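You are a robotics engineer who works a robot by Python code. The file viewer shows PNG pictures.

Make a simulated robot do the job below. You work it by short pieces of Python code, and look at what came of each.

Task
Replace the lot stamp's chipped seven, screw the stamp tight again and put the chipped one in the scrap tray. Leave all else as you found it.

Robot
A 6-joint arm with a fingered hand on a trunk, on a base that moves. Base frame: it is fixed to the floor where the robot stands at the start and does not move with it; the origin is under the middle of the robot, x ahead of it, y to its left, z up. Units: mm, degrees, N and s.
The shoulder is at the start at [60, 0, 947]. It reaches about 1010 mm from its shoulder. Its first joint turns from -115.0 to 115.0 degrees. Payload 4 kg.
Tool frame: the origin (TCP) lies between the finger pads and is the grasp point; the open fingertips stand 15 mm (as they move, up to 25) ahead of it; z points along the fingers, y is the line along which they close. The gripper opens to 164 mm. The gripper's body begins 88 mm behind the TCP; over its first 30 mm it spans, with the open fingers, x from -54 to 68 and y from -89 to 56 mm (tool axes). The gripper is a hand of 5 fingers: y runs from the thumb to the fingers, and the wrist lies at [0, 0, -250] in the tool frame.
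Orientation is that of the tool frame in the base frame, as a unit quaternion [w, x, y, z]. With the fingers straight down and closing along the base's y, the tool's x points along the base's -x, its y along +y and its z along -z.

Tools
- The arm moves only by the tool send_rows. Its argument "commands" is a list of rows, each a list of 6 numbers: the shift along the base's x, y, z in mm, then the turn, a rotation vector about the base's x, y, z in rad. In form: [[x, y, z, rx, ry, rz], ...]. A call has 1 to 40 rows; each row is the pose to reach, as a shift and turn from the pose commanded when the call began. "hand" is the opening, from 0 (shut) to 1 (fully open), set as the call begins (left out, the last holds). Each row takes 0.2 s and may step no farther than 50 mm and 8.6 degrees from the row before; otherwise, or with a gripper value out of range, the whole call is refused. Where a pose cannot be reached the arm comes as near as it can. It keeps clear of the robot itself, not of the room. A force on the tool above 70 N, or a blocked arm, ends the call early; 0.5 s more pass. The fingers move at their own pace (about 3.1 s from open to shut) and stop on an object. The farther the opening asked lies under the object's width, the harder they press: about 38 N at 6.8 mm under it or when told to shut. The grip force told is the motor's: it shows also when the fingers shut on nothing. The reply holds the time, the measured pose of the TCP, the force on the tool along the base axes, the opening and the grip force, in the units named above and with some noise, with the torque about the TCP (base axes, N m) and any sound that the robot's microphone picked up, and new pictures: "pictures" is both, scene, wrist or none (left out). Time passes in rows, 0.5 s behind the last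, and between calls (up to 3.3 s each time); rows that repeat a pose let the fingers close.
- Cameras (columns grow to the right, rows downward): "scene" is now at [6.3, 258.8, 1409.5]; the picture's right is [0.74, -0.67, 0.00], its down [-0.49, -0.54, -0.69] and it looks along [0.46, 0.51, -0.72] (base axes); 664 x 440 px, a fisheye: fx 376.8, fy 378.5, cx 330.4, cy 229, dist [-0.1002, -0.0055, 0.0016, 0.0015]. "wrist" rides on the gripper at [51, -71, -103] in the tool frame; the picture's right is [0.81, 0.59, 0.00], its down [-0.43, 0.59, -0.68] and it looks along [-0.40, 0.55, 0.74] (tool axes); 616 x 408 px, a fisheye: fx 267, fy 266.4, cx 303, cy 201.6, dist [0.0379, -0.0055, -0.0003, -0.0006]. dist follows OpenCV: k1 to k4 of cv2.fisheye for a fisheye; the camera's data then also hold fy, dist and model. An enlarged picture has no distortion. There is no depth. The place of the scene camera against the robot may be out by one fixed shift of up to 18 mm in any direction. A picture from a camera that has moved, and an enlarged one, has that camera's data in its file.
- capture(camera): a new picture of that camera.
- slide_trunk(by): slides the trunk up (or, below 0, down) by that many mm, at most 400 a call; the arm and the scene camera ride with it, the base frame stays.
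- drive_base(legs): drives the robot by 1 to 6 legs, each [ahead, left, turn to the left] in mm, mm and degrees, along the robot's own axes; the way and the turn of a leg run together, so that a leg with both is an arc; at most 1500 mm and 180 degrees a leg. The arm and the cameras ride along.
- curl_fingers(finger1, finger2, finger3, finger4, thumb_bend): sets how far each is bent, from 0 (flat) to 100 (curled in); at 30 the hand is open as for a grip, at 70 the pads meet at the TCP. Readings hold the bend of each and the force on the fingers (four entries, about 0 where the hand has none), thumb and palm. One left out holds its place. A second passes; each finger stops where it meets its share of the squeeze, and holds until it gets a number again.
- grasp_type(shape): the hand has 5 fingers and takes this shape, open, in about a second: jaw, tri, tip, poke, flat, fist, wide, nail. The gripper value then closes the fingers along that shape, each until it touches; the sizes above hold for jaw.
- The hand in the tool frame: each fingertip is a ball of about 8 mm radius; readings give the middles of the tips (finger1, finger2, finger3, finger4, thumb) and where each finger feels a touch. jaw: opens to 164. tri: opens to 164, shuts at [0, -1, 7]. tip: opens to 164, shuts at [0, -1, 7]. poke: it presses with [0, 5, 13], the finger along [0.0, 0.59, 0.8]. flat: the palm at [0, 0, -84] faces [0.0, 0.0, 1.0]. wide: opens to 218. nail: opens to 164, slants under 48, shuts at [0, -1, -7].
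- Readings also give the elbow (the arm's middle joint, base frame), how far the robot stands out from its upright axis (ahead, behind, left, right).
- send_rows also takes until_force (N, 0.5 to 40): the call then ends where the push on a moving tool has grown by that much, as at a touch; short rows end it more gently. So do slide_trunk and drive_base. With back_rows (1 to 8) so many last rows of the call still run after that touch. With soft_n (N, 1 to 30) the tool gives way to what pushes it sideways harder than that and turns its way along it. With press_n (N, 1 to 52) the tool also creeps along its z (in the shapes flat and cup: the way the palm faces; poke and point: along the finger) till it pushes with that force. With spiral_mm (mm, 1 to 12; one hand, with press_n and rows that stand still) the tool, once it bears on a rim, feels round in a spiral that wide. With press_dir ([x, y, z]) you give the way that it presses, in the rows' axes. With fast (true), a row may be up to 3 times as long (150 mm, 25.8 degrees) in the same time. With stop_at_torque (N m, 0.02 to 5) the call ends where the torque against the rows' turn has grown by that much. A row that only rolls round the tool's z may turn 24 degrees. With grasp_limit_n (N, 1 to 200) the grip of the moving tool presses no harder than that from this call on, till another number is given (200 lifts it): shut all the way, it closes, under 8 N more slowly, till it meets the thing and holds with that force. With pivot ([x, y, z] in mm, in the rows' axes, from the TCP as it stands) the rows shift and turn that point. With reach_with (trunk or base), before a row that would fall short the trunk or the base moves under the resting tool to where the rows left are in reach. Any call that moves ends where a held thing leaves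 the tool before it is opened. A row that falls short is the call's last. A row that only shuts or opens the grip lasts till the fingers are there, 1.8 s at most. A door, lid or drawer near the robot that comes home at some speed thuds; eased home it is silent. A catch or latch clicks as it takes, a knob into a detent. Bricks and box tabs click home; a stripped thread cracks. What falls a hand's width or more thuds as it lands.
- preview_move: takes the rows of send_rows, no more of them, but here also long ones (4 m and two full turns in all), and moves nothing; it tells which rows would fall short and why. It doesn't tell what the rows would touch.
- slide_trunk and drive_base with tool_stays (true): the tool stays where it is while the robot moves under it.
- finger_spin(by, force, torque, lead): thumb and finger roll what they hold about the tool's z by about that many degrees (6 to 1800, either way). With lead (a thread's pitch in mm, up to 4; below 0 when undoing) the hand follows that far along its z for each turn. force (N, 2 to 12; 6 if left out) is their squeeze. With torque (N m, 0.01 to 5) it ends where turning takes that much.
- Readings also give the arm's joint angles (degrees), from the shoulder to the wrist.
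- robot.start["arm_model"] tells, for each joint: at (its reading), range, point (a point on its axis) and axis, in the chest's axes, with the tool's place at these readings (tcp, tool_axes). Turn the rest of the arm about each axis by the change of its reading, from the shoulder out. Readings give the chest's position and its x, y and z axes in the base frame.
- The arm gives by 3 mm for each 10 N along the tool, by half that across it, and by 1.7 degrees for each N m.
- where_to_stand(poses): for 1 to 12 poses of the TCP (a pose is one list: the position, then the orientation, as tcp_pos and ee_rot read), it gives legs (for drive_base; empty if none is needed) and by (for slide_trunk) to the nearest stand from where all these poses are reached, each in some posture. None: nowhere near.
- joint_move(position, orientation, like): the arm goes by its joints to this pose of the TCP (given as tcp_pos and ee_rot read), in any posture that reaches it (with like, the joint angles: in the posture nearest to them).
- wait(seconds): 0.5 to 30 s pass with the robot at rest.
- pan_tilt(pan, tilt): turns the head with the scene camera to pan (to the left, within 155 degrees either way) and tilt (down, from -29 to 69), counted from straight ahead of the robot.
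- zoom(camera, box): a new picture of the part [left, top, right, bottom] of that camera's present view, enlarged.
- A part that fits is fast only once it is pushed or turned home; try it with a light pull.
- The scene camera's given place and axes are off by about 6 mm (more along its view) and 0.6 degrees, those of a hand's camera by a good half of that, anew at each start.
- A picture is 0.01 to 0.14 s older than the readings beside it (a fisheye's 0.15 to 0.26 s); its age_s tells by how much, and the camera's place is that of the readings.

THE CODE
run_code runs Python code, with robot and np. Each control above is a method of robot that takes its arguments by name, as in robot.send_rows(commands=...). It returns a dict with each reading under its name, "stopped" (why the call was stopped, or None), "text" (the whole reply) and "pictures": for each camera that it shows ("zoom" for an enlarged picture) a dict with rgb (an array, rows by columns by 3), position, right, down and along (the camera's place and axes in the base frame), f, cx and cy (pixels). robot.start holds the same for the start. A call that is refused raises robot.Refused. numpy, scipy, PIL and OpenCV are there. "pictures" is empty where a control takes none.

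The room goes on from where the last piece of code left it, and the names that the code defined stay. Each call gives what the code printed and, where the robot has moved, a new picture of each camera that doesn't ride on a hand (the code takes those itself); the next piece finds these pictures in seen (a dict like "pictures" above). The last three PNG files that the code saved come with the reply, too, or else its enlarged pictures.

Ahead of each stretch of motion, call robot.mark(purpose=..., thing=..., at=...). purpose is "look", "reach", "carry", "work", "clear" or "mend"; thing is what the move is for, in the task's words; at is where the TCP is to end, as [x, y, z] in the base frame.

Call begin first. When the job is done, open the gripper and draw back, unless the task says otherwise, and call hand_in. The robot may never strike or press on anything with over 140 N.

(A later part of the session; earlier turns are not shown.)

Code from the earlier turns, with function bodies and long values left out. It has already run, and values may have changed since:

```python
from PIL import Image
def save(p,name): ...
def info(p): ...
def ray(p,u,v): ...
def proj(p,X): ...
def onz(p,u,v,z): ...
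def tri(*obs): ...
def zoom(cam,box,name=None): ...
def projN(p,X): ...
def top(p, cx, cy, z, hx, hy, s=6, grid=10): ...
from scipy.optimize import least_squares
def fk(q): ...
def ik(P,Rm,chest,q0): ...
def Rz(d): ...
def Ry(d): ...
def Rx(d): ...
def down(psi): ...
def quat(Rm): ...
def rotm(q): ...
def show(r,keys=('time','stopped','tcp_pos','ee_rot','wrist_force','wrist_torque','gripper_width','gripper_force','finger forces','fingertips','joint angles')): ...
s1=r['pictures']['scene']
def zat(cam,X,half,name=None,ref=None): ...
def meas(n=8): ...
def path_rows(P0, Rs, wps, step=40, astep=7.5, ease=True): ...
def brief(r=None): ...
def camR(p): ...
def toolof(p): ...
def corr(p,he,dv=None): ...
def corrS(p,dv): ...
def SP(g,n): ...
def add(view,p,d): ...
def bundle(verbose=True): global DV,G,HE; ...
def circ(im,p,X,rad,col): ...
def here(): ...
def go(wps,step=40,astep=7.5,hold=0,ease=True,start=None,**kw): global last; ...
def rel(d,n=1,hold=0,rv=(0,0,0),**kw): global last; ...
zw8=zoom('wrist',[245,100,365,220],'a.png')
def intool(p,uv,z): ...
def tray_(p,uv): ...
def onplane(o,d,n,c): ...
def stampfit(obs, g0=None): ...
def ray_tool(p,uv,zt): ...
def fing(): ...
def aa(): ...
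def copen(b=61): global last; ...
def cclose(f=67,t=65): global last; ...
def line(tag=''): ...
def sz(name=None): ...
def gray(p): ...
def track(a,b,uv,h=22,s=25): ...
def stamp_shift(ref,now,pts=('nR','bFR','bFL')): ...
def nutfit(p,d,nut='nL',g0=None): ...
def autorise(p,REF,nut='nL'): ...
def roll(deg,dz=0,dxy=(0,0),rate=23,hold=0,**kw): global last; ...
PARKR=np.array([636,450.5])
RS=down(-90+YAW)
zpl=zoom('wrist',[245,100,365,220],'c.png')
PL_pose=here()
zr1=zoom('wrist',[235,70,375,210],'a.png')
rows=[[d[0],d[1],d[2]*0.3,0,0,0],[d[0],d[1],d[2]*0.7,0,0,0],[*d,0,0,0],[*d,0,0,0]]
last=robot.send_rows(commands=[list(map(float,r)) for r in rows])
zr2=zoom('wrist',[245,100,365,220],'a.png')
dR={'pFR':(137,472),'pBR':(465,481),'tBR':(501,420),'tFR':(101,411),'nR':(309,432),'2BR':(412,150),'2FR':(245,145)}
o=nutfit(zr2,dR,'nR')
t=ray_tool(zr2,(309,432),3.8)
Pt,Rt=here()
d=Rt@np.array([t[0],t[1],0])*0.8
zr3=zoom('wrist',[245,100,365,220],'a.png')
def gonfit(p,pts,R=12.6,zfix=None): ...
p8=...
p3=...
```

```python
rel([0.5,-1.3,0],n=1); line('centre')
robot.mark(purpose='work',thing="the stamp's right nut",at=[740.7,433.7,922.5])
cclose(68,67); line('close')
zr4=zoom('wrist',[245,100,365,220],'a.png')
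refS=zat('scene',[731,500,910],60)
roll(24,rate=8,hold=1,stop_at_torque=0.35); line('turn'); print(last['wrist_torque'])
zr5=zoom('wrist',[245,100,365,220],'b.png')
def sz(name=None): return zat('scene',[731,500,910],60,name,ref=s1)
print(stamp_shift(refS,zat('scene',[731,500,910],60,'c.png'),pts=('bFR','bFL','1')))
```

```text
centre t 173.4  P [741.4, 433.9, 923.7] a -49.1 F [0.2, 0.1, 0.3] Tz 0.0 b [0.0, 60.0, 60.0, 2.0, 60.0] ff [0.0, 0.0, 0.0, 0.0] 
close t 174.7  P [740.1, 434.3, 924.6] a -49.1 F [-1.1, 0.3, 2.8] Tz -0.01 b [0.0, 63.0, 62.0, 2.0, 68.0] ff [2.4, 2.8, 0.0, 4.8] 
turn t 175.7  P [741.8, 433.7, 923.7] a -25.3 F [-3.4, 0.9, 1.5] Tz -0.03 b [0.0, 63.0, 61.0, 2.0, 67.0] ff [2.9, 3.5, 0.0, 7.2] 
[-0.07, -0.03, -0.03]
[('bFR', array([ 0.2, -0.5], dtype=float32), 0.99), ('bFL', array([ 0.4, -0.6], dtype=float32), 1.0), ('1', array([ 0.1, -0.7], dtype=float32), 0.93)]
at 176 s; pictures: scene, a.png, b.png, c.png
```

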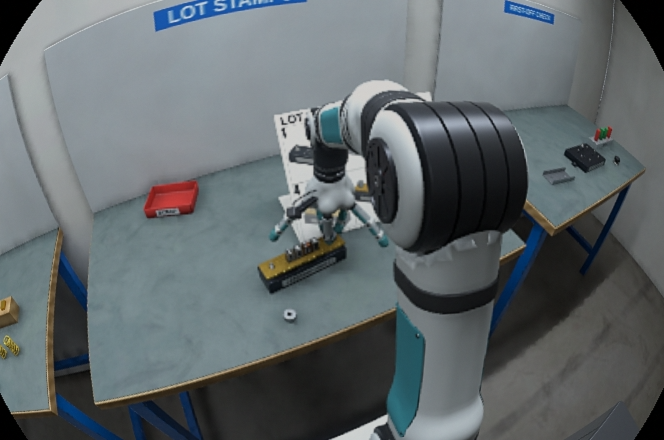

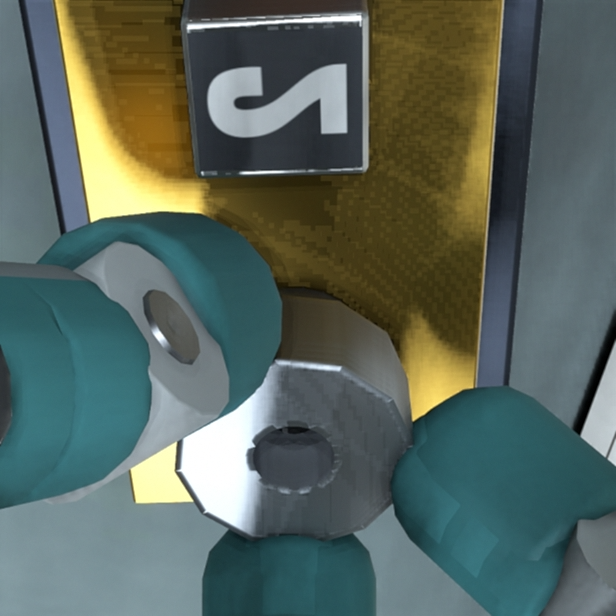

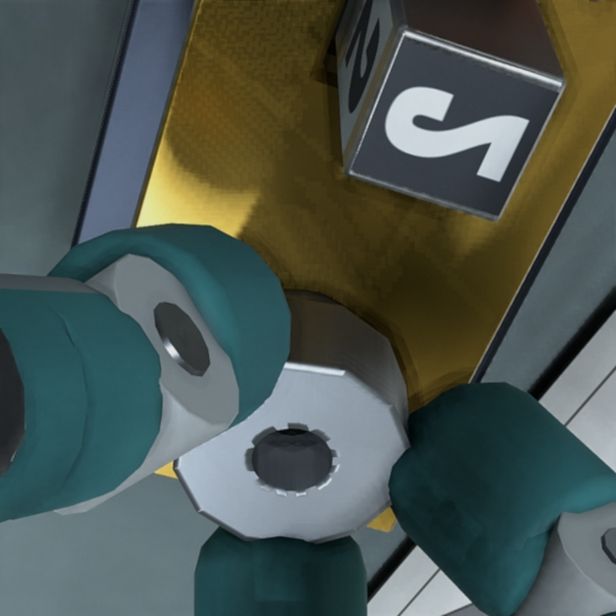

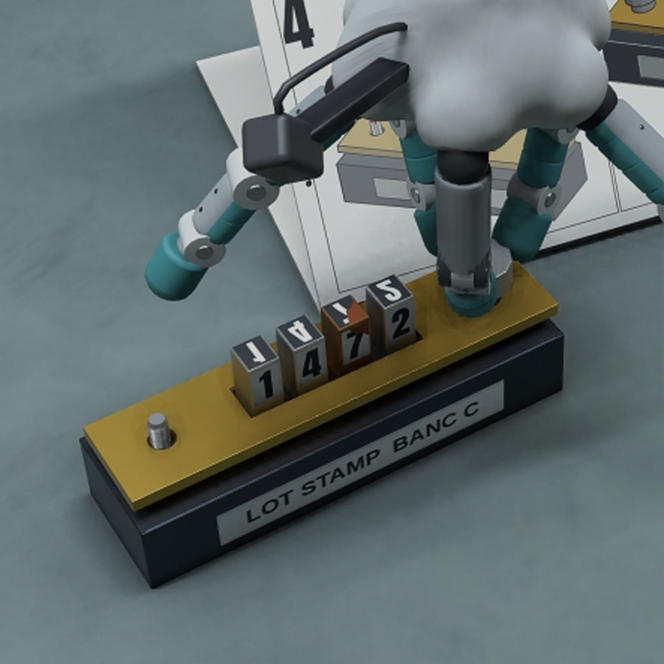

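```python
REFR=(zr3,{'pFR':(136,513),'pBR':(468,508),'tBR':(506,443),'tFR':(99,450),'nR':(299,472),'2BR':(379,192),'2FR':(209,193)})
turnR=24
roll(59,dz=0.2,stop_at_torque=0.2); line('turn'); turnR+=59
robot.mark(purpose='work',thing="the stamp's right nut",at=[740.7,433.7,925])
for i in range(5):
    if last['stopped']: break
    copen(); roll(-83); line('back')
    z=zoom('wrist',[245,100,365,220],'a.png'); print('   ',turnR,autorise(z,REFR,'nR')[0][:2])
    cclose(67,66); roll(83,dz=0.25,stop_at_torque=0.2); line('turn'); turnR+=83
print(stamp_shift(refS,zat('scene',[731,500,910],60,'c.png'),pts=('bFR','bFL','1')))
```

```text
turn t 176.7  P [740.6, 432.4, 925.3] a 33.9 F [-2.0, -2.1, 1.9] Tz -0.02 b [0.0, 63.0, 62.0, 2.0, 67.0] ff [1.6, 2.3, 0.0, 4.7] 
back t 179.2  P [741.0, 433.9, 924.5] a -49.4 F [-0.9, 0.7, 0.4] Tz -0.02 b [0.0, 61.0, 61.0, 2.0, 61.0] ff [0.0, 0.0, 0.1, 0.1] 
    83 ('rise 0.07 rms 4.8 nut top in tool', array([-0.4,  0.3,  2.6]))
turn t 181.8  P [742.3, 432.3, 923.5] a 34.1 F [0.6, -0.6, 1.0] Tz -0.01 b [0.0, 65.0, 63.0, 2.0, 65.0] ff [4.1, 2.6, 0.0, 5.8] 
back t 184.5  P [741.1, 435.0, 924.1] a -49.5 F [-0.2, 0.8, 0.1] Tz -0.03 b [0.0, 61.0, 61.0, 2.0, 60.0] ff [0.0, 0.1, 0.1, 0.1] 
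    166 ('rise 0.01 rms 4.1 nut top in tool', array([-1.5,  0.7,  3.2]))
turn t 187.1  P [739.9, 434.0, 924.6] a 34.2 F [-3.5, -0.2, 2.0] Tz -0.05 b [0.0, 64.0, 63.0, 2.0, 65.0] ff [3.1, 2.5, 0.0, 7.9] 
back t 189.6  P [741.8, 434.5, 924.9] a -49.3 F [-0.1, -0.7, 0.6] Tz 0.03 b [0.0, 61.0, 61.0, 2.0, 61.0] ff [0.1, 0.0, 0.0, 0.0] 
    249 ('rise 0.28 rms 2.2 nut top in tool', array([-0.3, -0.1,  1.8]))
turn t 192.2  P [742.1, 434.7, 926.1] a 34.1 F [1.5, -1.3, 2.4] Tz -0.05 b [0.0, 65.0, 64.0, 2.0, 66.0] ff [4.0, 3.4, 0.0, 4.5] 
back t 194.5  P [741.5, 433.5, 925.2] a -49.3 F [0.2, 0.8, 0.4] Tz -0.01 b [0.0, 61.0, 61.0, 2.0, 61.0] ff [0.0, 0.0, 0.1, 0.1] 
    332 ('rise 0.46 rms 4.1 nut top in tool', array([0.3, 0.3, 3.2]))
turn t 197.1  P [743.3, 432.6, 925.1] a 34.1 F [0.8, -1.7, 3.2] Tz -0.01 b [0.0, 65.0, 64.0, 2.0, 66.0] ff [3.1, 4.8, 0.0, 4.6] 
back t 199.4  P [740.6, 433.8, 925.5] a -49.4 F [-0.5, -0.3, 0.7] Tz 0.0 b [0.0, 61.0, 61.0, 2.0, 61.0] ff [0.0, 0.0, 0.0, 0.0] 
    415 ('rise 0.96 rms 2.5 nut top in tool', array([-0.1,  0.4,  3. ]))
turn t 202.0  P [741.1, 434.3, 925.3] a 33.8 F [-0.4, -1.1, 2.4] Tz -0.05 b [0.0, 66.0, 63.0, 2.0, 66.0] ff [4.3, 1.6, 0.0, 5.7] 
[('bFR', array([-0.6, -0.1], dtype=float32), 0.99), ('bFL', array([-0.4, -0.3], dtype=float32), 1.0), ('1', array([-0.4, -0. ], dtype=float32), 0.94)]
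at 202 s; pictures: scene, a.png, c.png
```

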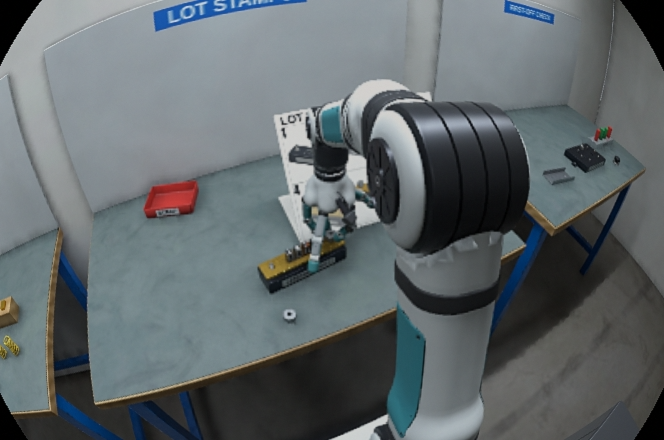

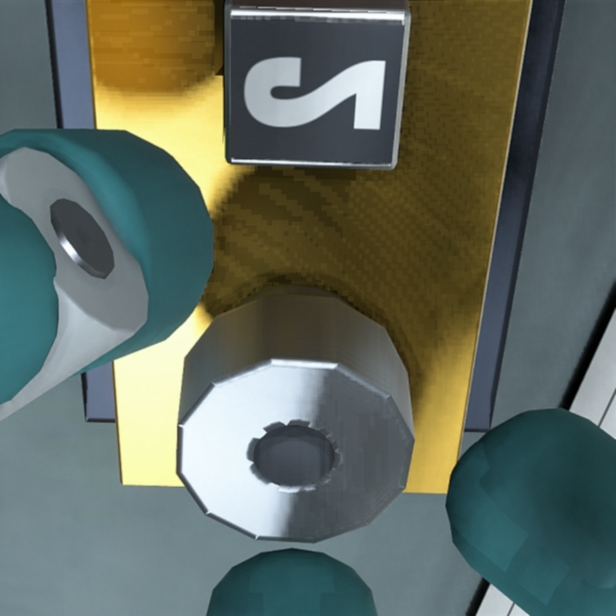

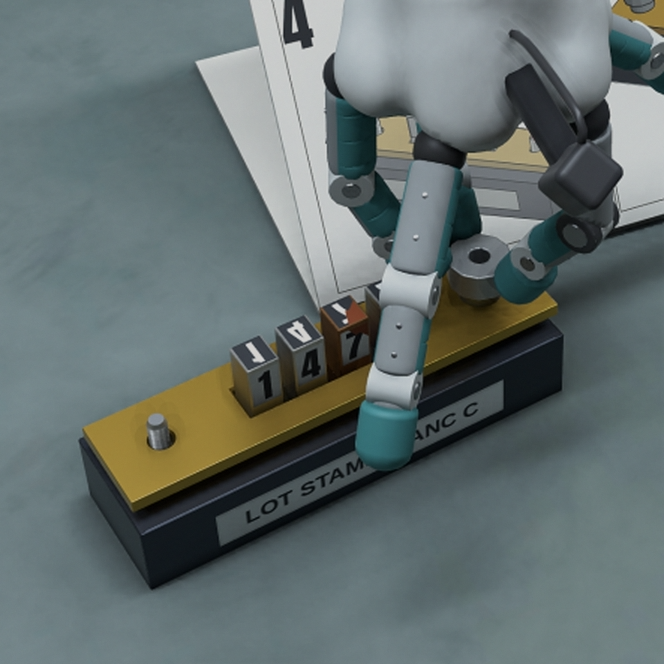

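```python
robot.mark(purpose='work',thing="the stamp's right nut",at=[740.7,433.7,927])
off=False; back=0
for i in range(13):
    if last['stopped']: break
    copen(); roll(-83,dz=-back)
    z=zoom('wrist',[245,100,365,220],'a.png'); print('   ',turnR,autorise(z,REFR,'nR')[0][:2])
    cclose(67,66); f0=last['wrist_force'][2]
    if turnR<1120:
        roll(83,dz=0.18,stop_at_torque=0.2); line('turn'); turnR+=83; back=0
    else:
        roll(83,dz=2.0,hold=2,stop_at_torque=0.2); line('pull'); turnR+=83; back=1.75; print('   mean',f0,last.get('mean force'))
        if last['mean force'][2]>-1.2: off=True; break
print(off,turnR)
zw=zoom('wrist',[245,100,365,220],'a.png')
print(stamp_shift(refS,zat('scene',[731,500,910],60,'c.png'),pts=('bFR','bFL','1')))
```

```text
498 ('rise 1.57 rms 4.9 nut top in tool', array([-0.2, -0.8,  1.2]))
turn t 207.1  P [740.3, 433.6, 925.2] a 34.1 F [-2.4, -0.7, 0.2] Tz -0.02 b [0.0, 66.0, 63.0, 2.0, 66.0] ff [3.5, 3.1, 0.1, 7.2] 
    581 ('rise 1.41 rms 2.3 nut top in tool', array([-0.2,  0.1,  1.5]))
turn t 212.2  P [740.7, 433.1, 926.7] a 34.2 F [0.0, -1.1, 3.2] Tz -0.04 b [0.0, 65.0, 63.0, 2.0, 67.0] ff [2.3, 2.9, 0.0, 4.4] 
    664 ('rise 1.76 rms 3.9 nut top in tool', array([0.2, 0.3, 2.6]))
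turn t 217.3  P [741.6, 432.3, 926.3] a 33.8 F [2.7, -3.9, -0.1] Tz 0.0 b [0.0, 65.0, 64.0, 2.0, 65.0] ff [5.4, 6.5, 0.1, 7.1] 
    747 ('rise 1.40 rms 5.2 nut top in tool', array([-1. ,  0.7,  3.5]))
turn t 222.3  P [741.5, 434.8, 926.0] a 34.1 F [2.8, 2.3, 1.0] Tz 0.02 b [0.0, 66.0, 63.0, 2.0, 64.0] ff [5.2, 2.3, 0.0, 4.6] 
    830 ('rise 2.25 rms 2.9 nut top in tool', array([-0. ,  0.6,  1.8]))
turn t 227.4  P [740.9, 433.8, 924.5] a 33.8 F [-2.3, -0.9, 0.4] Tz -0.01 b [0.0, 64.0, 63.0, 2.0, 64.0] ff [2.4, 3.2, 0.0, 5.9] 
    913 ('rise 2.34 rms 2.3 nut top in tool', array([0.2, 0.3, 2. ]))
turn t 232.5  P [741.4, 433.2, 926.3] a 33.8 F [2.0, -3.1, 2.3] Tz -0.06 b [0.0, 65.0, 64.0, 2.0, 66.0] ff [3.9, 5.6, 0.1, 6.4] 
    996 ('rise 2.53 rms 1.8 nut top in tool', array([-0.5, -0.7,  0.9]))
turn t 237.6  P [739.9, 432.9, 928.3] a 33.9 F [-0.5, -0.5, 2.4] Tz -0.03 b [0.0, 65.0, 62.0, 2.0, 68.0] ff [4.4, 2.7, 0.0, 8.0] 
    1079 ('rise 2.50 rms 5.4 nut top in tool', array([-0.7,  0.5,  2.6]))
turn t 242.7  P [741.1, 432.8, 927.9] a 34.1 F [-0.5, -1.9, 1.7] Tz -0.06 b [0.0, 65.0, 63.0, 2.0, 66.0] ff [2.7, 2.6, 0.1, 6.2] 
    1162 ('rise 2.98 rms 2.4 nut top in tool', array([ 0. , -0.7, -0.1]))
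pull t 248.2  P [740.2, 434.6, 929.0] a 33.9 F [-3.6, -0.8, -0.6] Tz -0.05 b [0.0, 67.0, 62.0, 2.0, 66.0] ff [4.6, 2.6, 0.0, 7.3] 
   mean 2.7 [-1.88, 0.09, -0.44]
True 1245
[('bFR', array([-0.1, -0.3], dtype=float32), 1.0), ('bFL', array([-0. , -0.2], dtype=float32), 1.0), ('1', array([ 0.1, -0.2], dtype=float32), 0.96)]
at 248 s; pictures: scene, a.png, c.png
```

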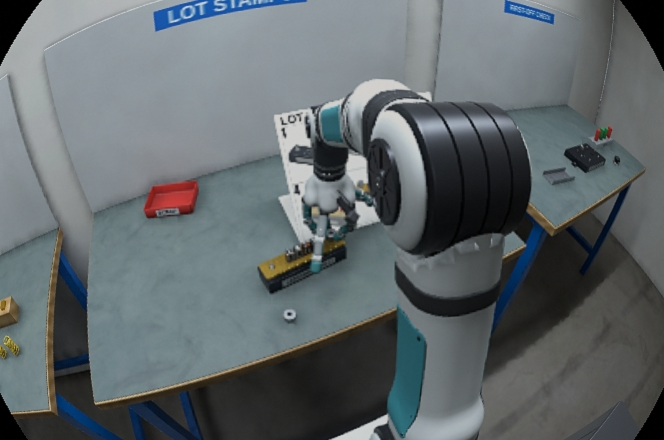

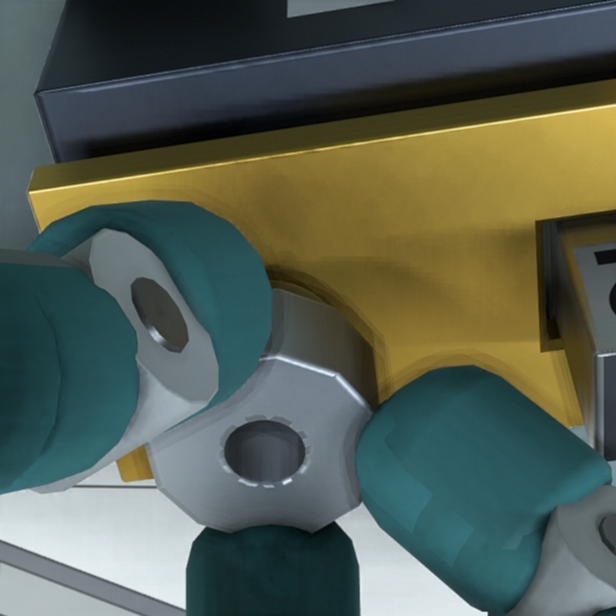

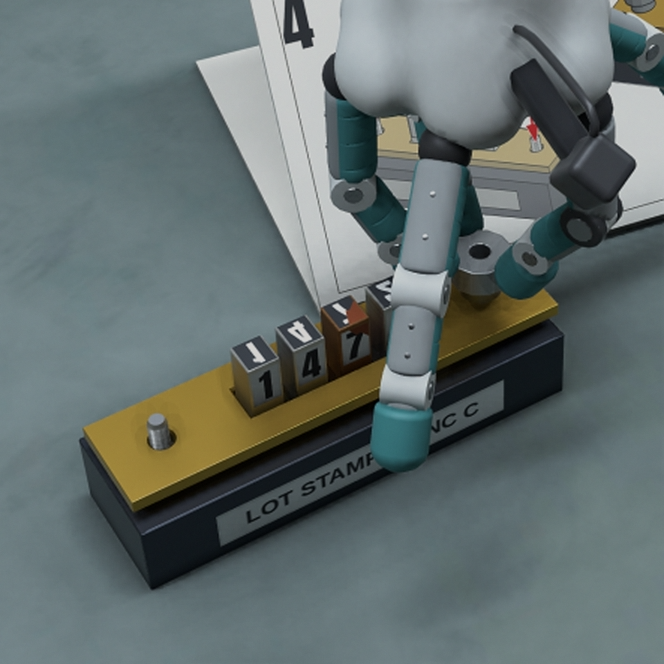

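```python
robot.mark(purpose='carry',thing="the stamp's right nut",at=[740.5,433.7,944])
rel([0,0,15],n=8,until_force=3.5); line('lift')
zw=zoom('wrist',[245,100,365,220],'a.png')
print(stamp_shift(refS,zat('scene',[731,500,910],60,'c.png'),pts=('bFR','bFL','1')))
```

```text
lift t 249.8 stopped in row 6: the held thing left the tool; the commanded pose is now the measured one P [740.9, 433.8, 936.5] a 33.8 F [-1.1, 1.1, 0.1] Tz -0.03 b [0.0, 67.0, 66.0, 2.0, 66.0] ff [0.1, 0.0, 0.0, 0.0] 
[('bFR', array([ 0.3, -5.8], dtype=float32), 0.99), ('bFL', array([ 0.2, -5.9], dtype=float32), 1.0), ('1', array([ 0.2, -5.9], dtype=float32), 0.95)]
at 250 s; pictures: scene, a.png, c.png
```

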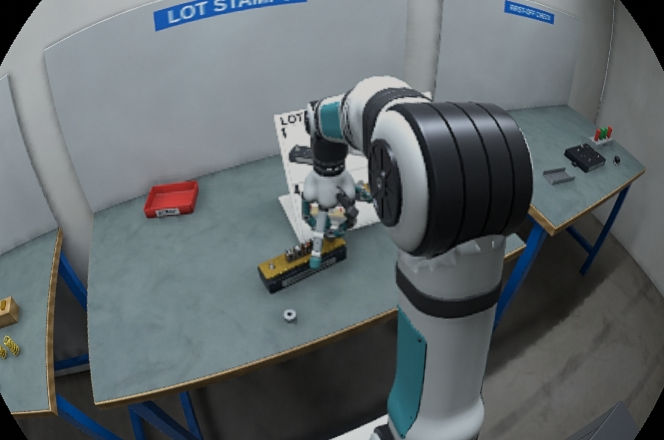

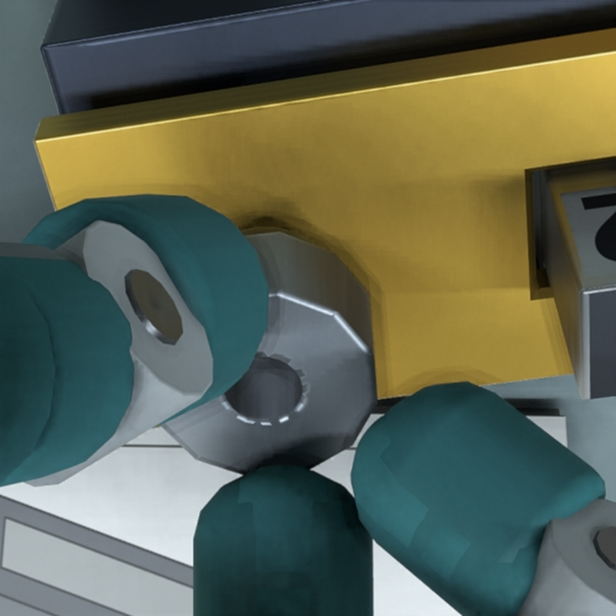

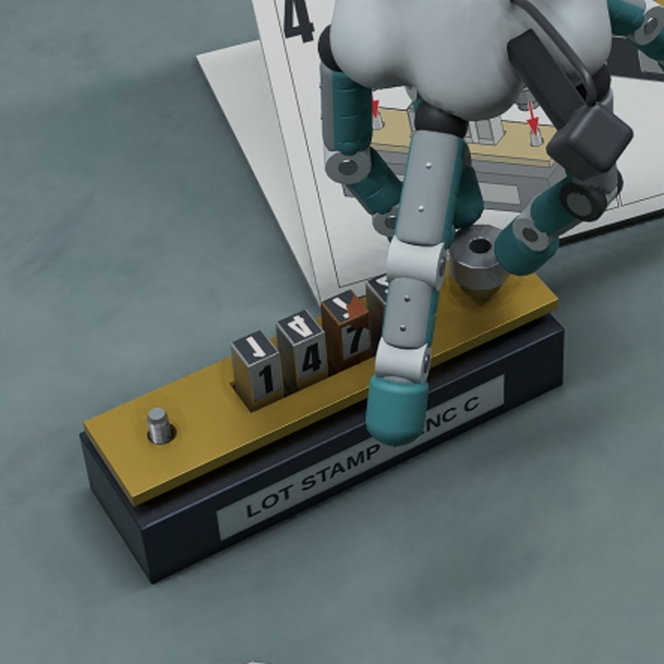

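```python
def sz(name=None): return zoom('scene',[250,196,370,316],name)
print(nutfit(zw,{'pFR':(36,142),'tFR':(44,47),'nR':(264,389)},'nR'))
robot.mark(purpose='mend',thing="the stamp's right nut",at=[740.9,433.7,925])
copen(); 
P,_=here(); print(P)
last=robot.send_rows(commands=[[0,0,0,0,0,np.radians(-21)],[0,0,0,0,0,np.radians(-42)],[0,0,0,0,0,np.radians(-62)]]+[[0,0,-3.6*k,0,0,np.radians(-62-7*k)] for k in (1,2,3)]+[[0,0,-10.8,0,0,np.radians(-83)]]); line('back')
z=zoom('wrist',[245,100,365,220],'a.png'); print(autorise(z,REFR,'nR'))
```

```text
('rise -1.84 rms 1.2 nut top in tool', array([-0.8, -4.4, 10.2]), 'base', array([ -3.2,  -3.2, -10.2]), array([732.8, 503. ,   3.4, 864.9]))
[740.5 434.4 937.3]
back t 252.7  P [740.6, 434.2, 926.2] a -49.1 F [0.0, 0.4, 0.1] Tz 0.01 b [0.0, 61.0, 61.0, 2.0, 61.0] ff [0.0, 0.0, 0.1, 0.0] 
(('rise 3.16 rms 4.7 nut top in tool', array([-0.4,  1.3,  3.4]), 'base', array([ 0.6, -1.2, -3.4]), array([736.1, 502.2,   3.4, 857. ])), 7)
at 253 s; pictures: scene, a.png
```

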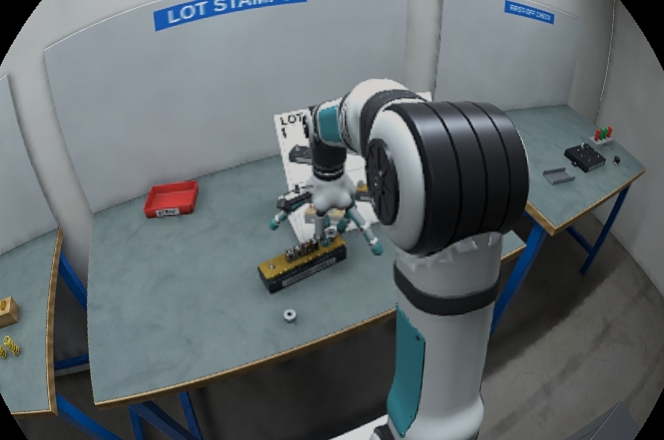

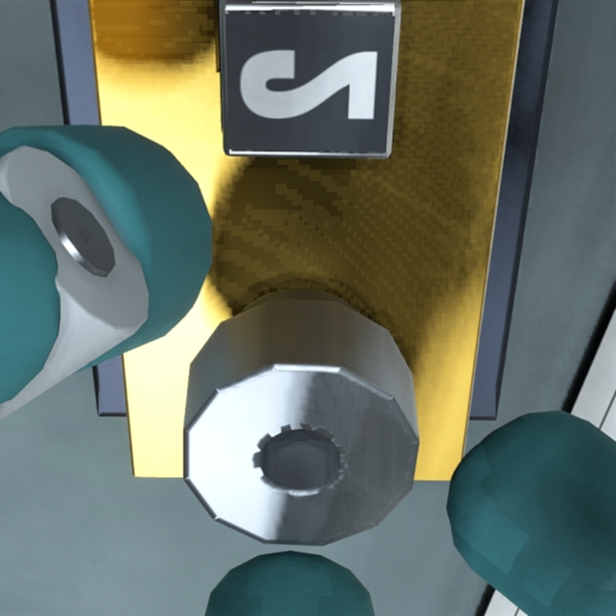

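```python
robot.mark(purpose='work',thing="the stamp's right nut",at=[741,433.3,926.5])
rel([0.4,-0.9,-1.8]); 
for i in range(3):
    cclose(67,66); line('close')
    if i<2:
        roll(83,dz=0.2,stop_at_torque=0.2); line('turn'); turnR+=83
        copen(); roll(-83)
        z=zoom('wrist',[245,100,365,220],'a.png'); print('   ',turnR,autorise(z,REFR,'nR')[0][:2])
    else:
        roll(83,dz=2.6,hold=2,stop_at_torque=0.2); line('pull'); turnR+=83; print(last.get('mean force'))
zw=zoom('wrist',[245,100,365,220],'b.png'); sz('c.png')
```

```text
close t 254.5  P [740.5, 433.4, 925.1] a -48.9 F [1.8, -1.0, 2.0] Tz 0.04 b [0.0, 64.0, 63.0, 2.0, 66.0] ff [2.8, 2.9, 0.0, 2.3] 
turn t 255.9  P [741.0, 433.3, 925.2] a 34.1 F [1.3, -2.9, 2.3] Tz -0.02 b [0.0, 65.0, 64.0, 2.0, 66.0] ff [4.3, 5.2, 0.1, 7.6] 
    1328 ('rise 3.50 rms 2.4 nut top in tool', array([-0.7, -0.4, -0.3]))
close t 259.7  P [742.4, 433.2, 926.1] a -49.0 F [0.5, -2.4, 1.6] Tz -0.02 b [0.0, 64.0, 63.0, 2.0, 66.0] ff [3.2, 3.5, 0.1, 3.7] 
turn t 261.0  P [741.9, 434.8, 924.8] a 34.2 F [0.0, -0.6, 2.6] Tz -0.04 b [0.0, 66.0, 63.0, 2.0, 67.0] ff [4.7, 2.3, 0.1, 8.2] 
    1411 ('rise 4.04 rms 2.2 nut top in tool', array([-0.6,  0.1, -1.5]))
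close t 264.5  P [741.4, 432.8, 926.4] a -49.0 F [1.8, 0.1, 2.5] Tz -0.02 b [0.0, 64.0, 63.0, 2.0, 66.0] ff [3.4, 2.9, 0.0, 4.4] 
pull t 265.9  P [741.6, 433.4, 926.3] a 34.1 F [-1.8, -0.4, -2.3] Tz -0.03 b [0.0, 65.0, 63.0, 2.0, 66.0] ff [5.0, 3.1, 0.0, 8.2] 
[-1.36, 0.16, -2.02]
at 266 s; pictures: scene, a.png, b.png, c.png
```

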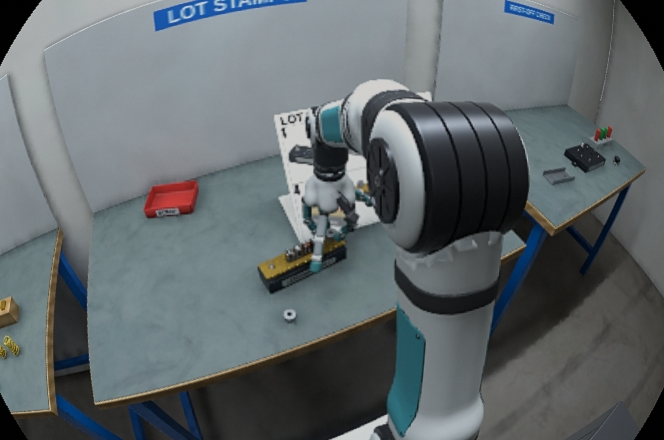

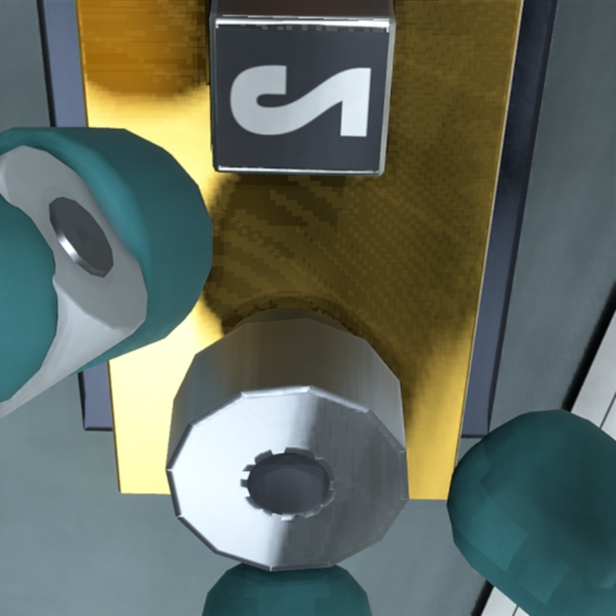

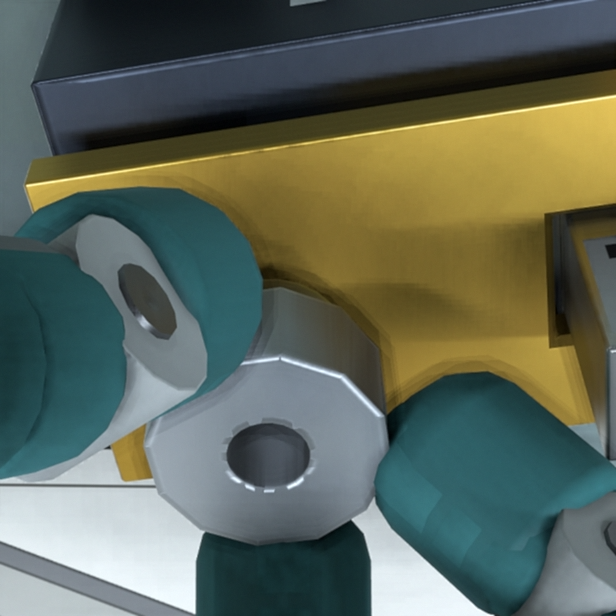

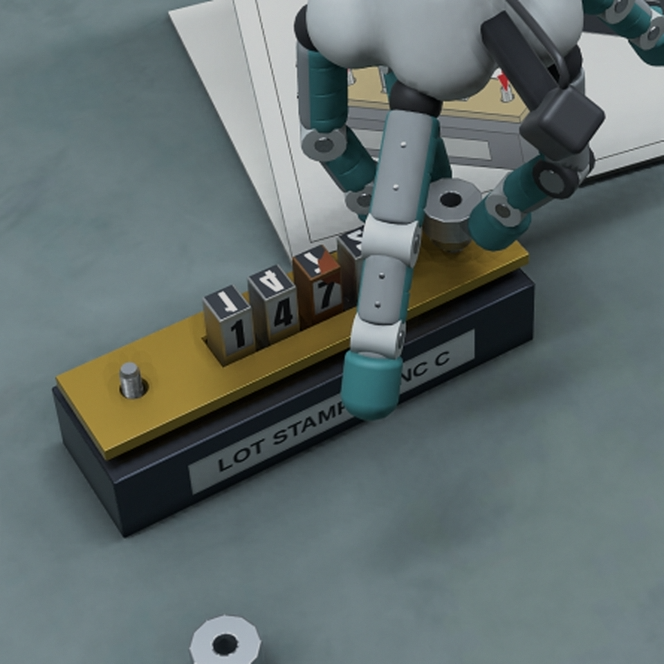

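```python
robot.mark(purpose='work',thing="the stamp's right nut",at=[741,433.3,928])
for i in range(4):
    copen(); roll(-83,dz=-2.35)
    z=zoom('wrist',[245,100,365,220],'a.png'); print('   ',turnR,autorise(z,REFR,'nR')[0][:2])
    cclose(67,66); line('close')
    roll(83,dz=2.6,hold=2,stop_at_torque=0.2); line('pull'); turnR+=83; print(last.get('mean force'))
    if last['stopped'] or last['mean force'][2]>-1.0: break
zw=zoom('wrist',[245,100,365,220],'b.png'); sz('c.png')
```

```text
1494 ('rise 4.28 rms 10.9 nut top in tool', array([-3. ,  3.7,  3.4]))
close t 269.7  P [742.3, 434.0, 927.0] a -48.9 F [0.1, -0.1, 1.6] Tz 0.03 b [0.0, 63.0, 63.0, 2.0, 66.0] ff [3.2, 3.1, 0.0, 4.2] 
pull t 271.4  P [740.1, 434.9, 927.1] a 33.8 F [-2.4, -2.4, -0.7] Tz -0.02 b [0.0, 66.0, 63.0, 2.0, 67.0] ff [5.0, 4.1, 0.1, 9.2] 
[-1.69, -1.08, 0.24]
at 271 s; pictures: scene, a.png, b.png, c.png
```

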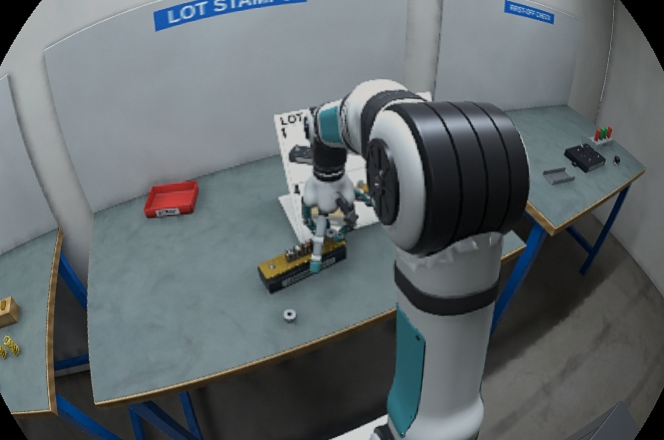

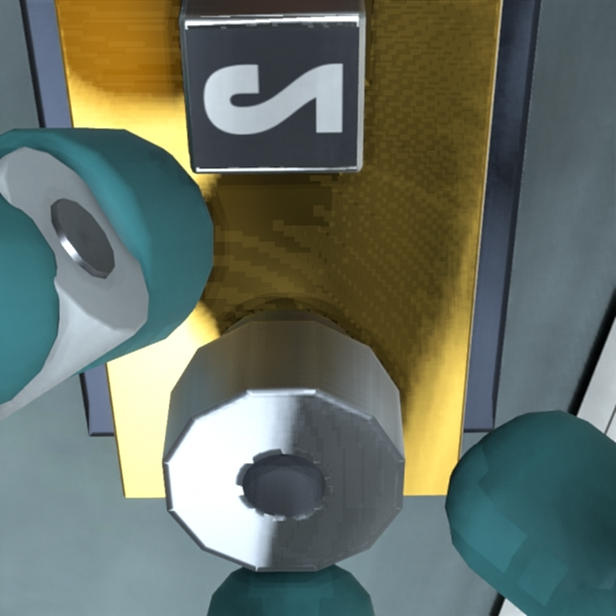

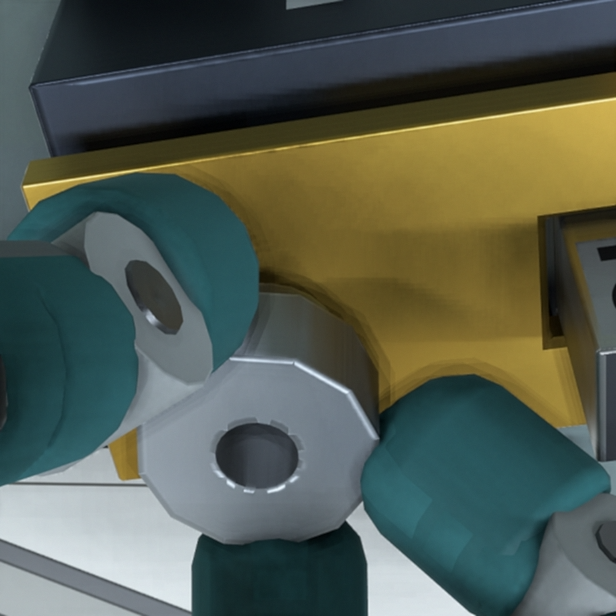

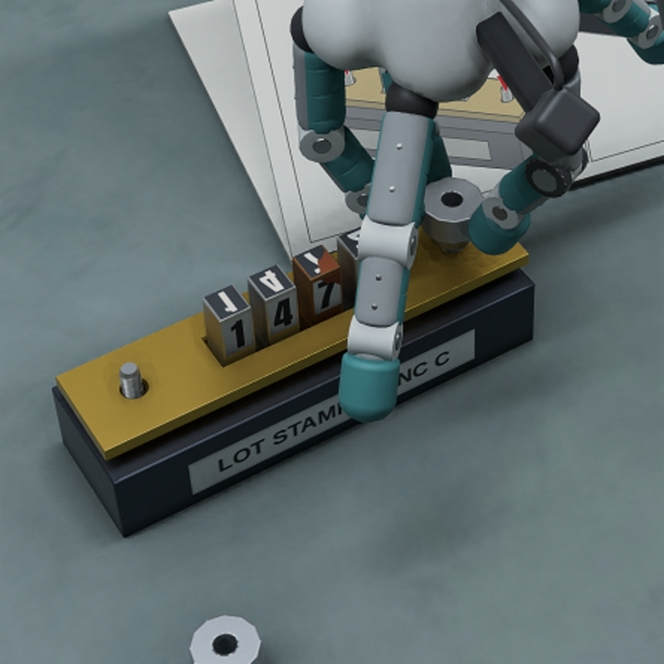

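```python
zA=sz()
rel([-0.3,-0.4,3],n=2,hold=2); line('lift'); print(last.get('mean force'))
zw=zoom('wrist',[245,100,365,220],'b.png'); zB=sz('c.png'); print(track(zA,zB,(452,200),h=18),track(zA,zB,(131,380),h=18))
```

```text
lift t 272.3  P [742.1, 434.1, 929.1] a 33.9 F [-0.5, 0.0, 0.0] Tz -0.02 b [0.0, 66.0, 63.0, 2.0, 66.0] ff [4.7, 4.1, 0.0, 7.1] 
[-0.28, -0.1, -0.1]
(array([ -3. , -10.7], dtype=float32), 0.81) (array([ 0.3, -0. ], dtype=float32), 0.98)
at 272 s; pictures: scene, b.png, c.png
```

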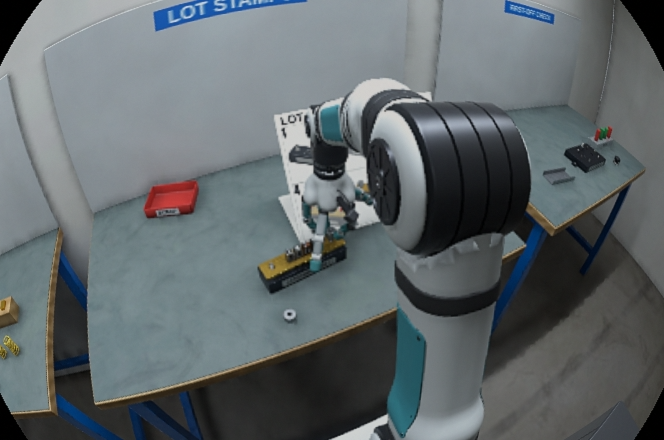

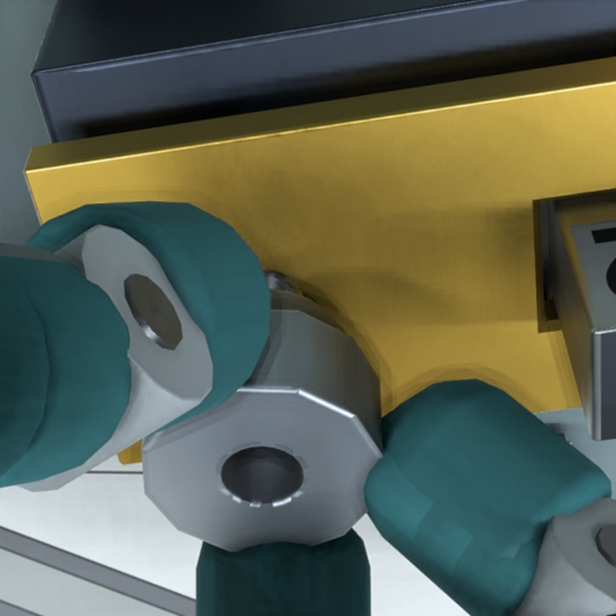

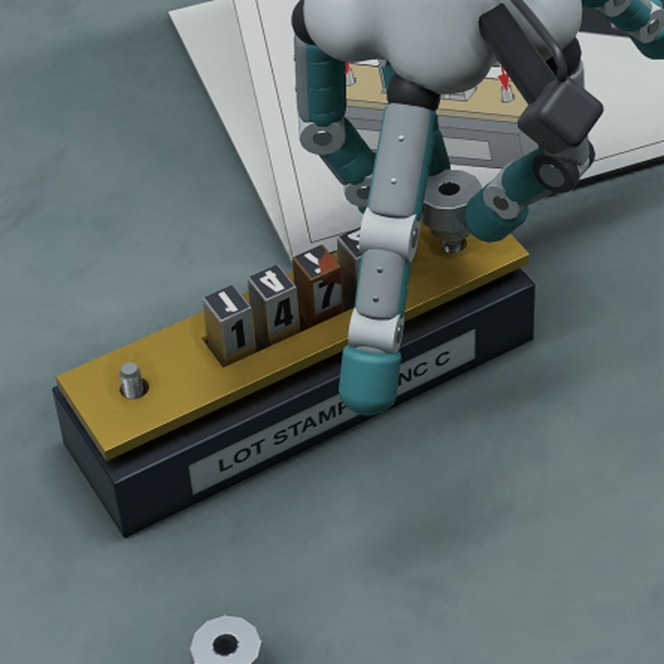

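```python
robot.mark(purpose='carry',thing="the stamp's right nut",at=[*PARKR,877])
P,Rm=here()
go([([P[0],P[1],942],Rm),([P[0]-3,P[1],953],Rm)],step=9,ease=False); line('up')
go([([690,442,956],down(-70)),([PARKR[0]+4,PARKR[1]+2,930],RS),([PARKR[0]+2,PARKR[1]+2,884],RS)],step=26,hold=1); line('above')
zw=zoom('wrist',[245,100,365,220],'a.png')
rel([0,0,-14],n=7,until_force=2.5); line('down')
zw=zoom('wrist',[245,100,365,220],'b.png')
```

```text
up t 273.3  P [739.2, 434.7, 952.5] a 33.8 F [0.3, -0.4, -1.0] Tz 0.01 b [0.0, 66.0, 63.0, 2.0, 66.0] ff [4.7, 4.2, 0.0, 6.8] 
above t 275.2  P [638.7, 450.5, 885.5] a 7.5 F [-0.2, 1.1, 0.1] Tz 0.02 b [0.0, 66.0, 62.0, 2.0, 66.0] ff [4.1, 4.2, 0.1, 6.2] 
down t 277.0 stopped in row 7: the force on the tool changed by as much as was asked; the commanded pose now lies on the row's line, as far along as the tool got P [637.4, 451.5, 876.1] a 6.9 F [-0.8, 0.2, 0.1] Tz 0.0 b [0.0, 66.0, 62.0, 2.0, 66.0] ff [4.6, 4.3, 0.0, 6.4]
at 277 s; pictures: scene, a.png, b.png
```

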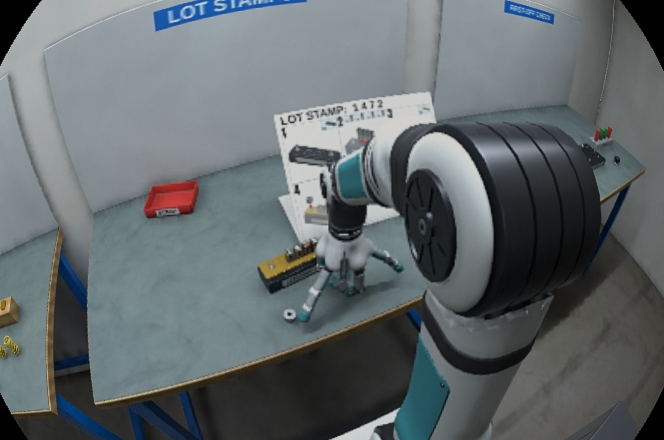

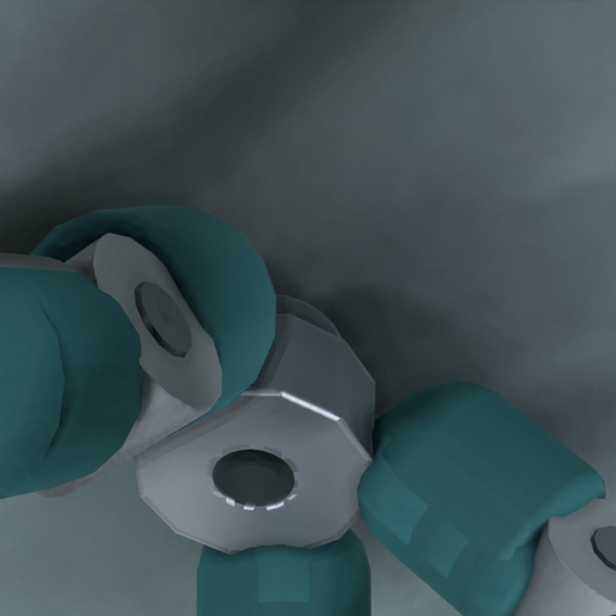

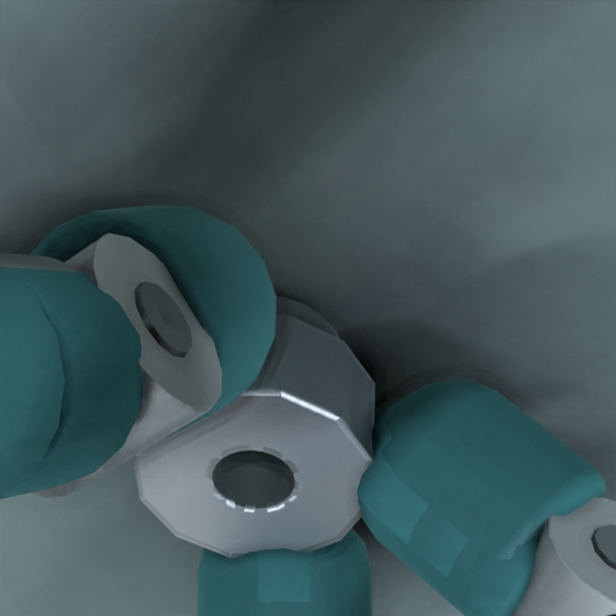

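```python
robot.mark(purpose='clear',thing="the stamp's right nut",at=[637,451,877])
copen(59); line('open')
zpr=zoom('wrist',[245,100,365,220],'b.png'); PR_pose=here()
```

```text
open t 278.2  P [637.4, 451.4, 875.8] a 6.9 F [-0.2, 0.7, -0.2] Tz 0.01 b [0.0, 60.0, 57.0, 2.0, 59.0] ff [0.1, 0.1, 0.1, 0.0]
at 278 s; pictures: scene, b.png
```

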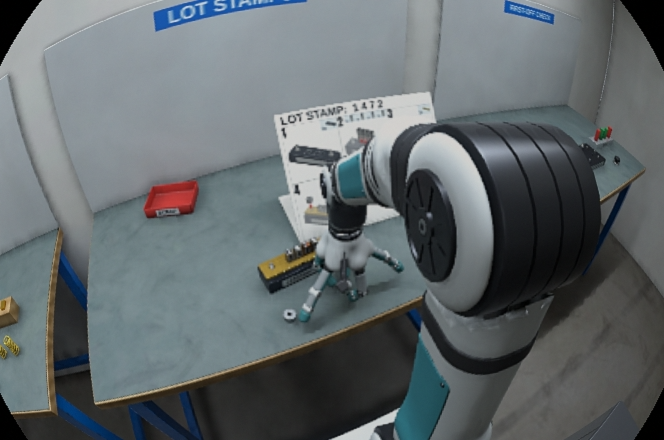

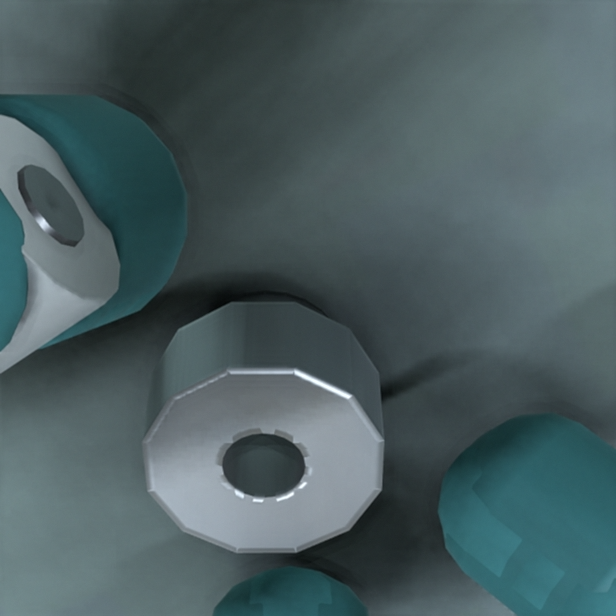

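```python
print('parked',PL_pose[0]+PL_pose[1]@ray_tool(zpl,(277,444),1.8), PR_pose[0]+PR_pose[1]@ray_tool(zpr,(264,465),1.6))
robot.mark(purpose='reach',thing="the stamp's plate",at=[734.8,503.6,903.5])
go([([638,452,915],RS),([665,467,950],RS),([725,499,956],RS),([734.8,503.6,944],RS)],step=30,hold=2,hand=0.39); line('hover')
zp1=zoom('wrist',[200,30,420,250],'a.png')
w=robot.capture(camera='wrist')['pictures']['wrist']
Image.fromarray(w['rgb']).resize((1232,816),Image.LANCZOS).save('b.png'); zS=sz('c.png')
```

```text
parked [617.  578.8 874.6] [636.7 447.8 873.8]
hover t 280.5  P [734.1, 504.8, 946.4] a 7.4 F [0.1, 0.5, -0.6] Tz 0.01 b [3.0, 54.0, 54.0, 0.0, 55.0] ff [0.0, 0.0, 0.1, 0.2]
at 280 s; pictures: scene, a.png, b.png, c.png
```

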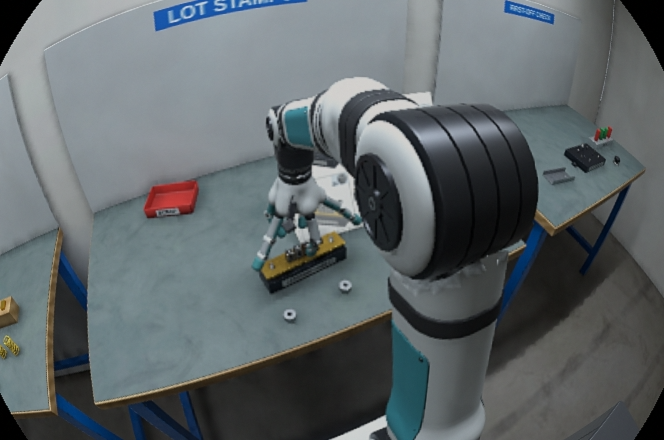

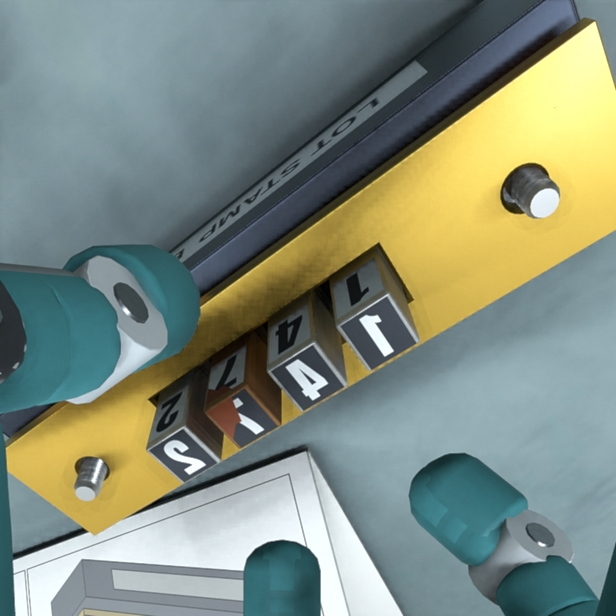

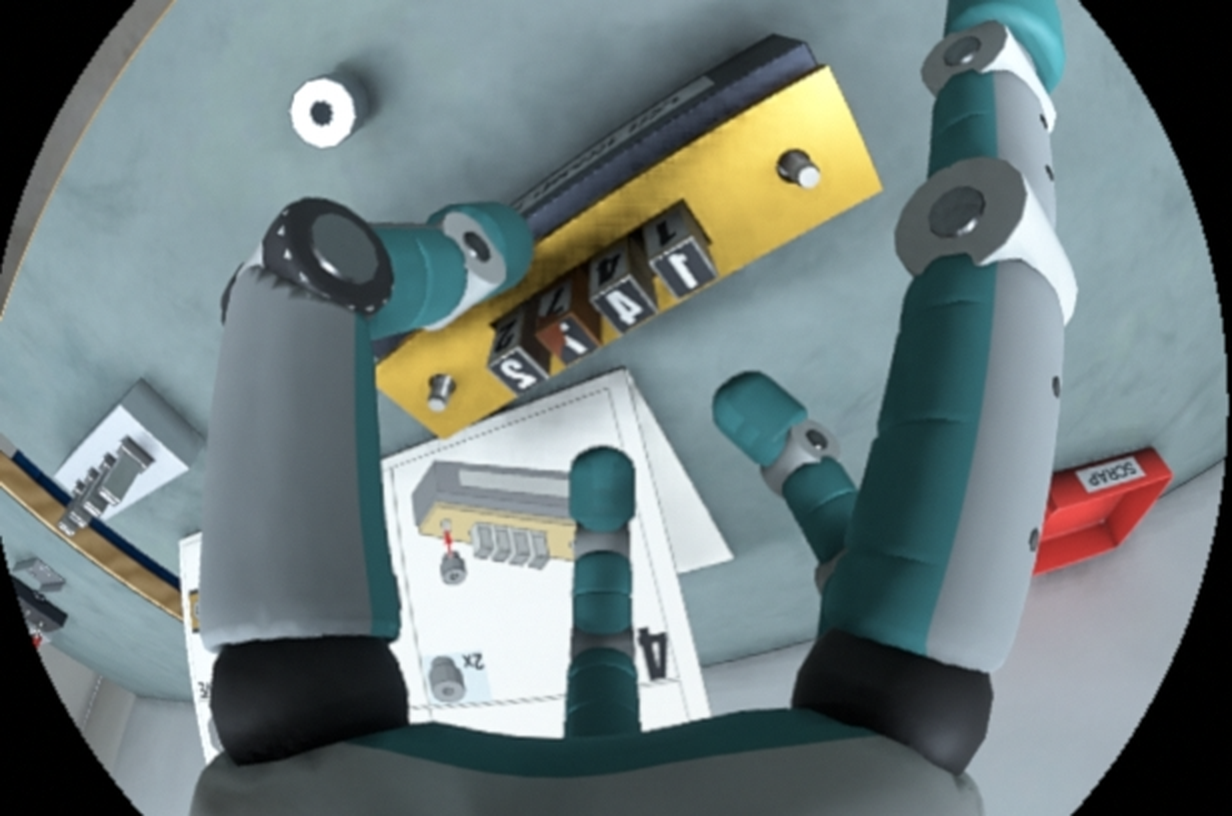

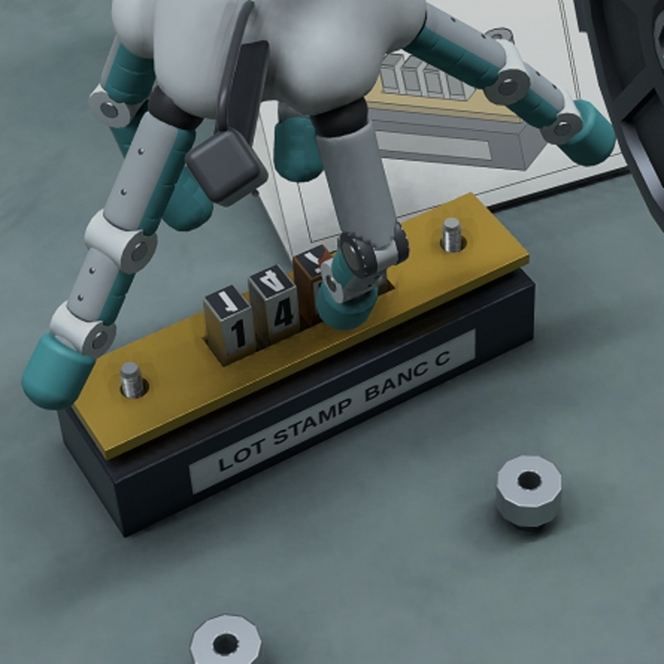

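```python
zpa=zoom('wrist',[360,10,460,110],'a.png'); zpb=zoom('wrist',[180,140,280,240],'b.png'); zpc=zoom('wrist',[265,90,365,190],'c.png')
```

```text
at 280 s; pictures: a.png, b.png, c.png
```

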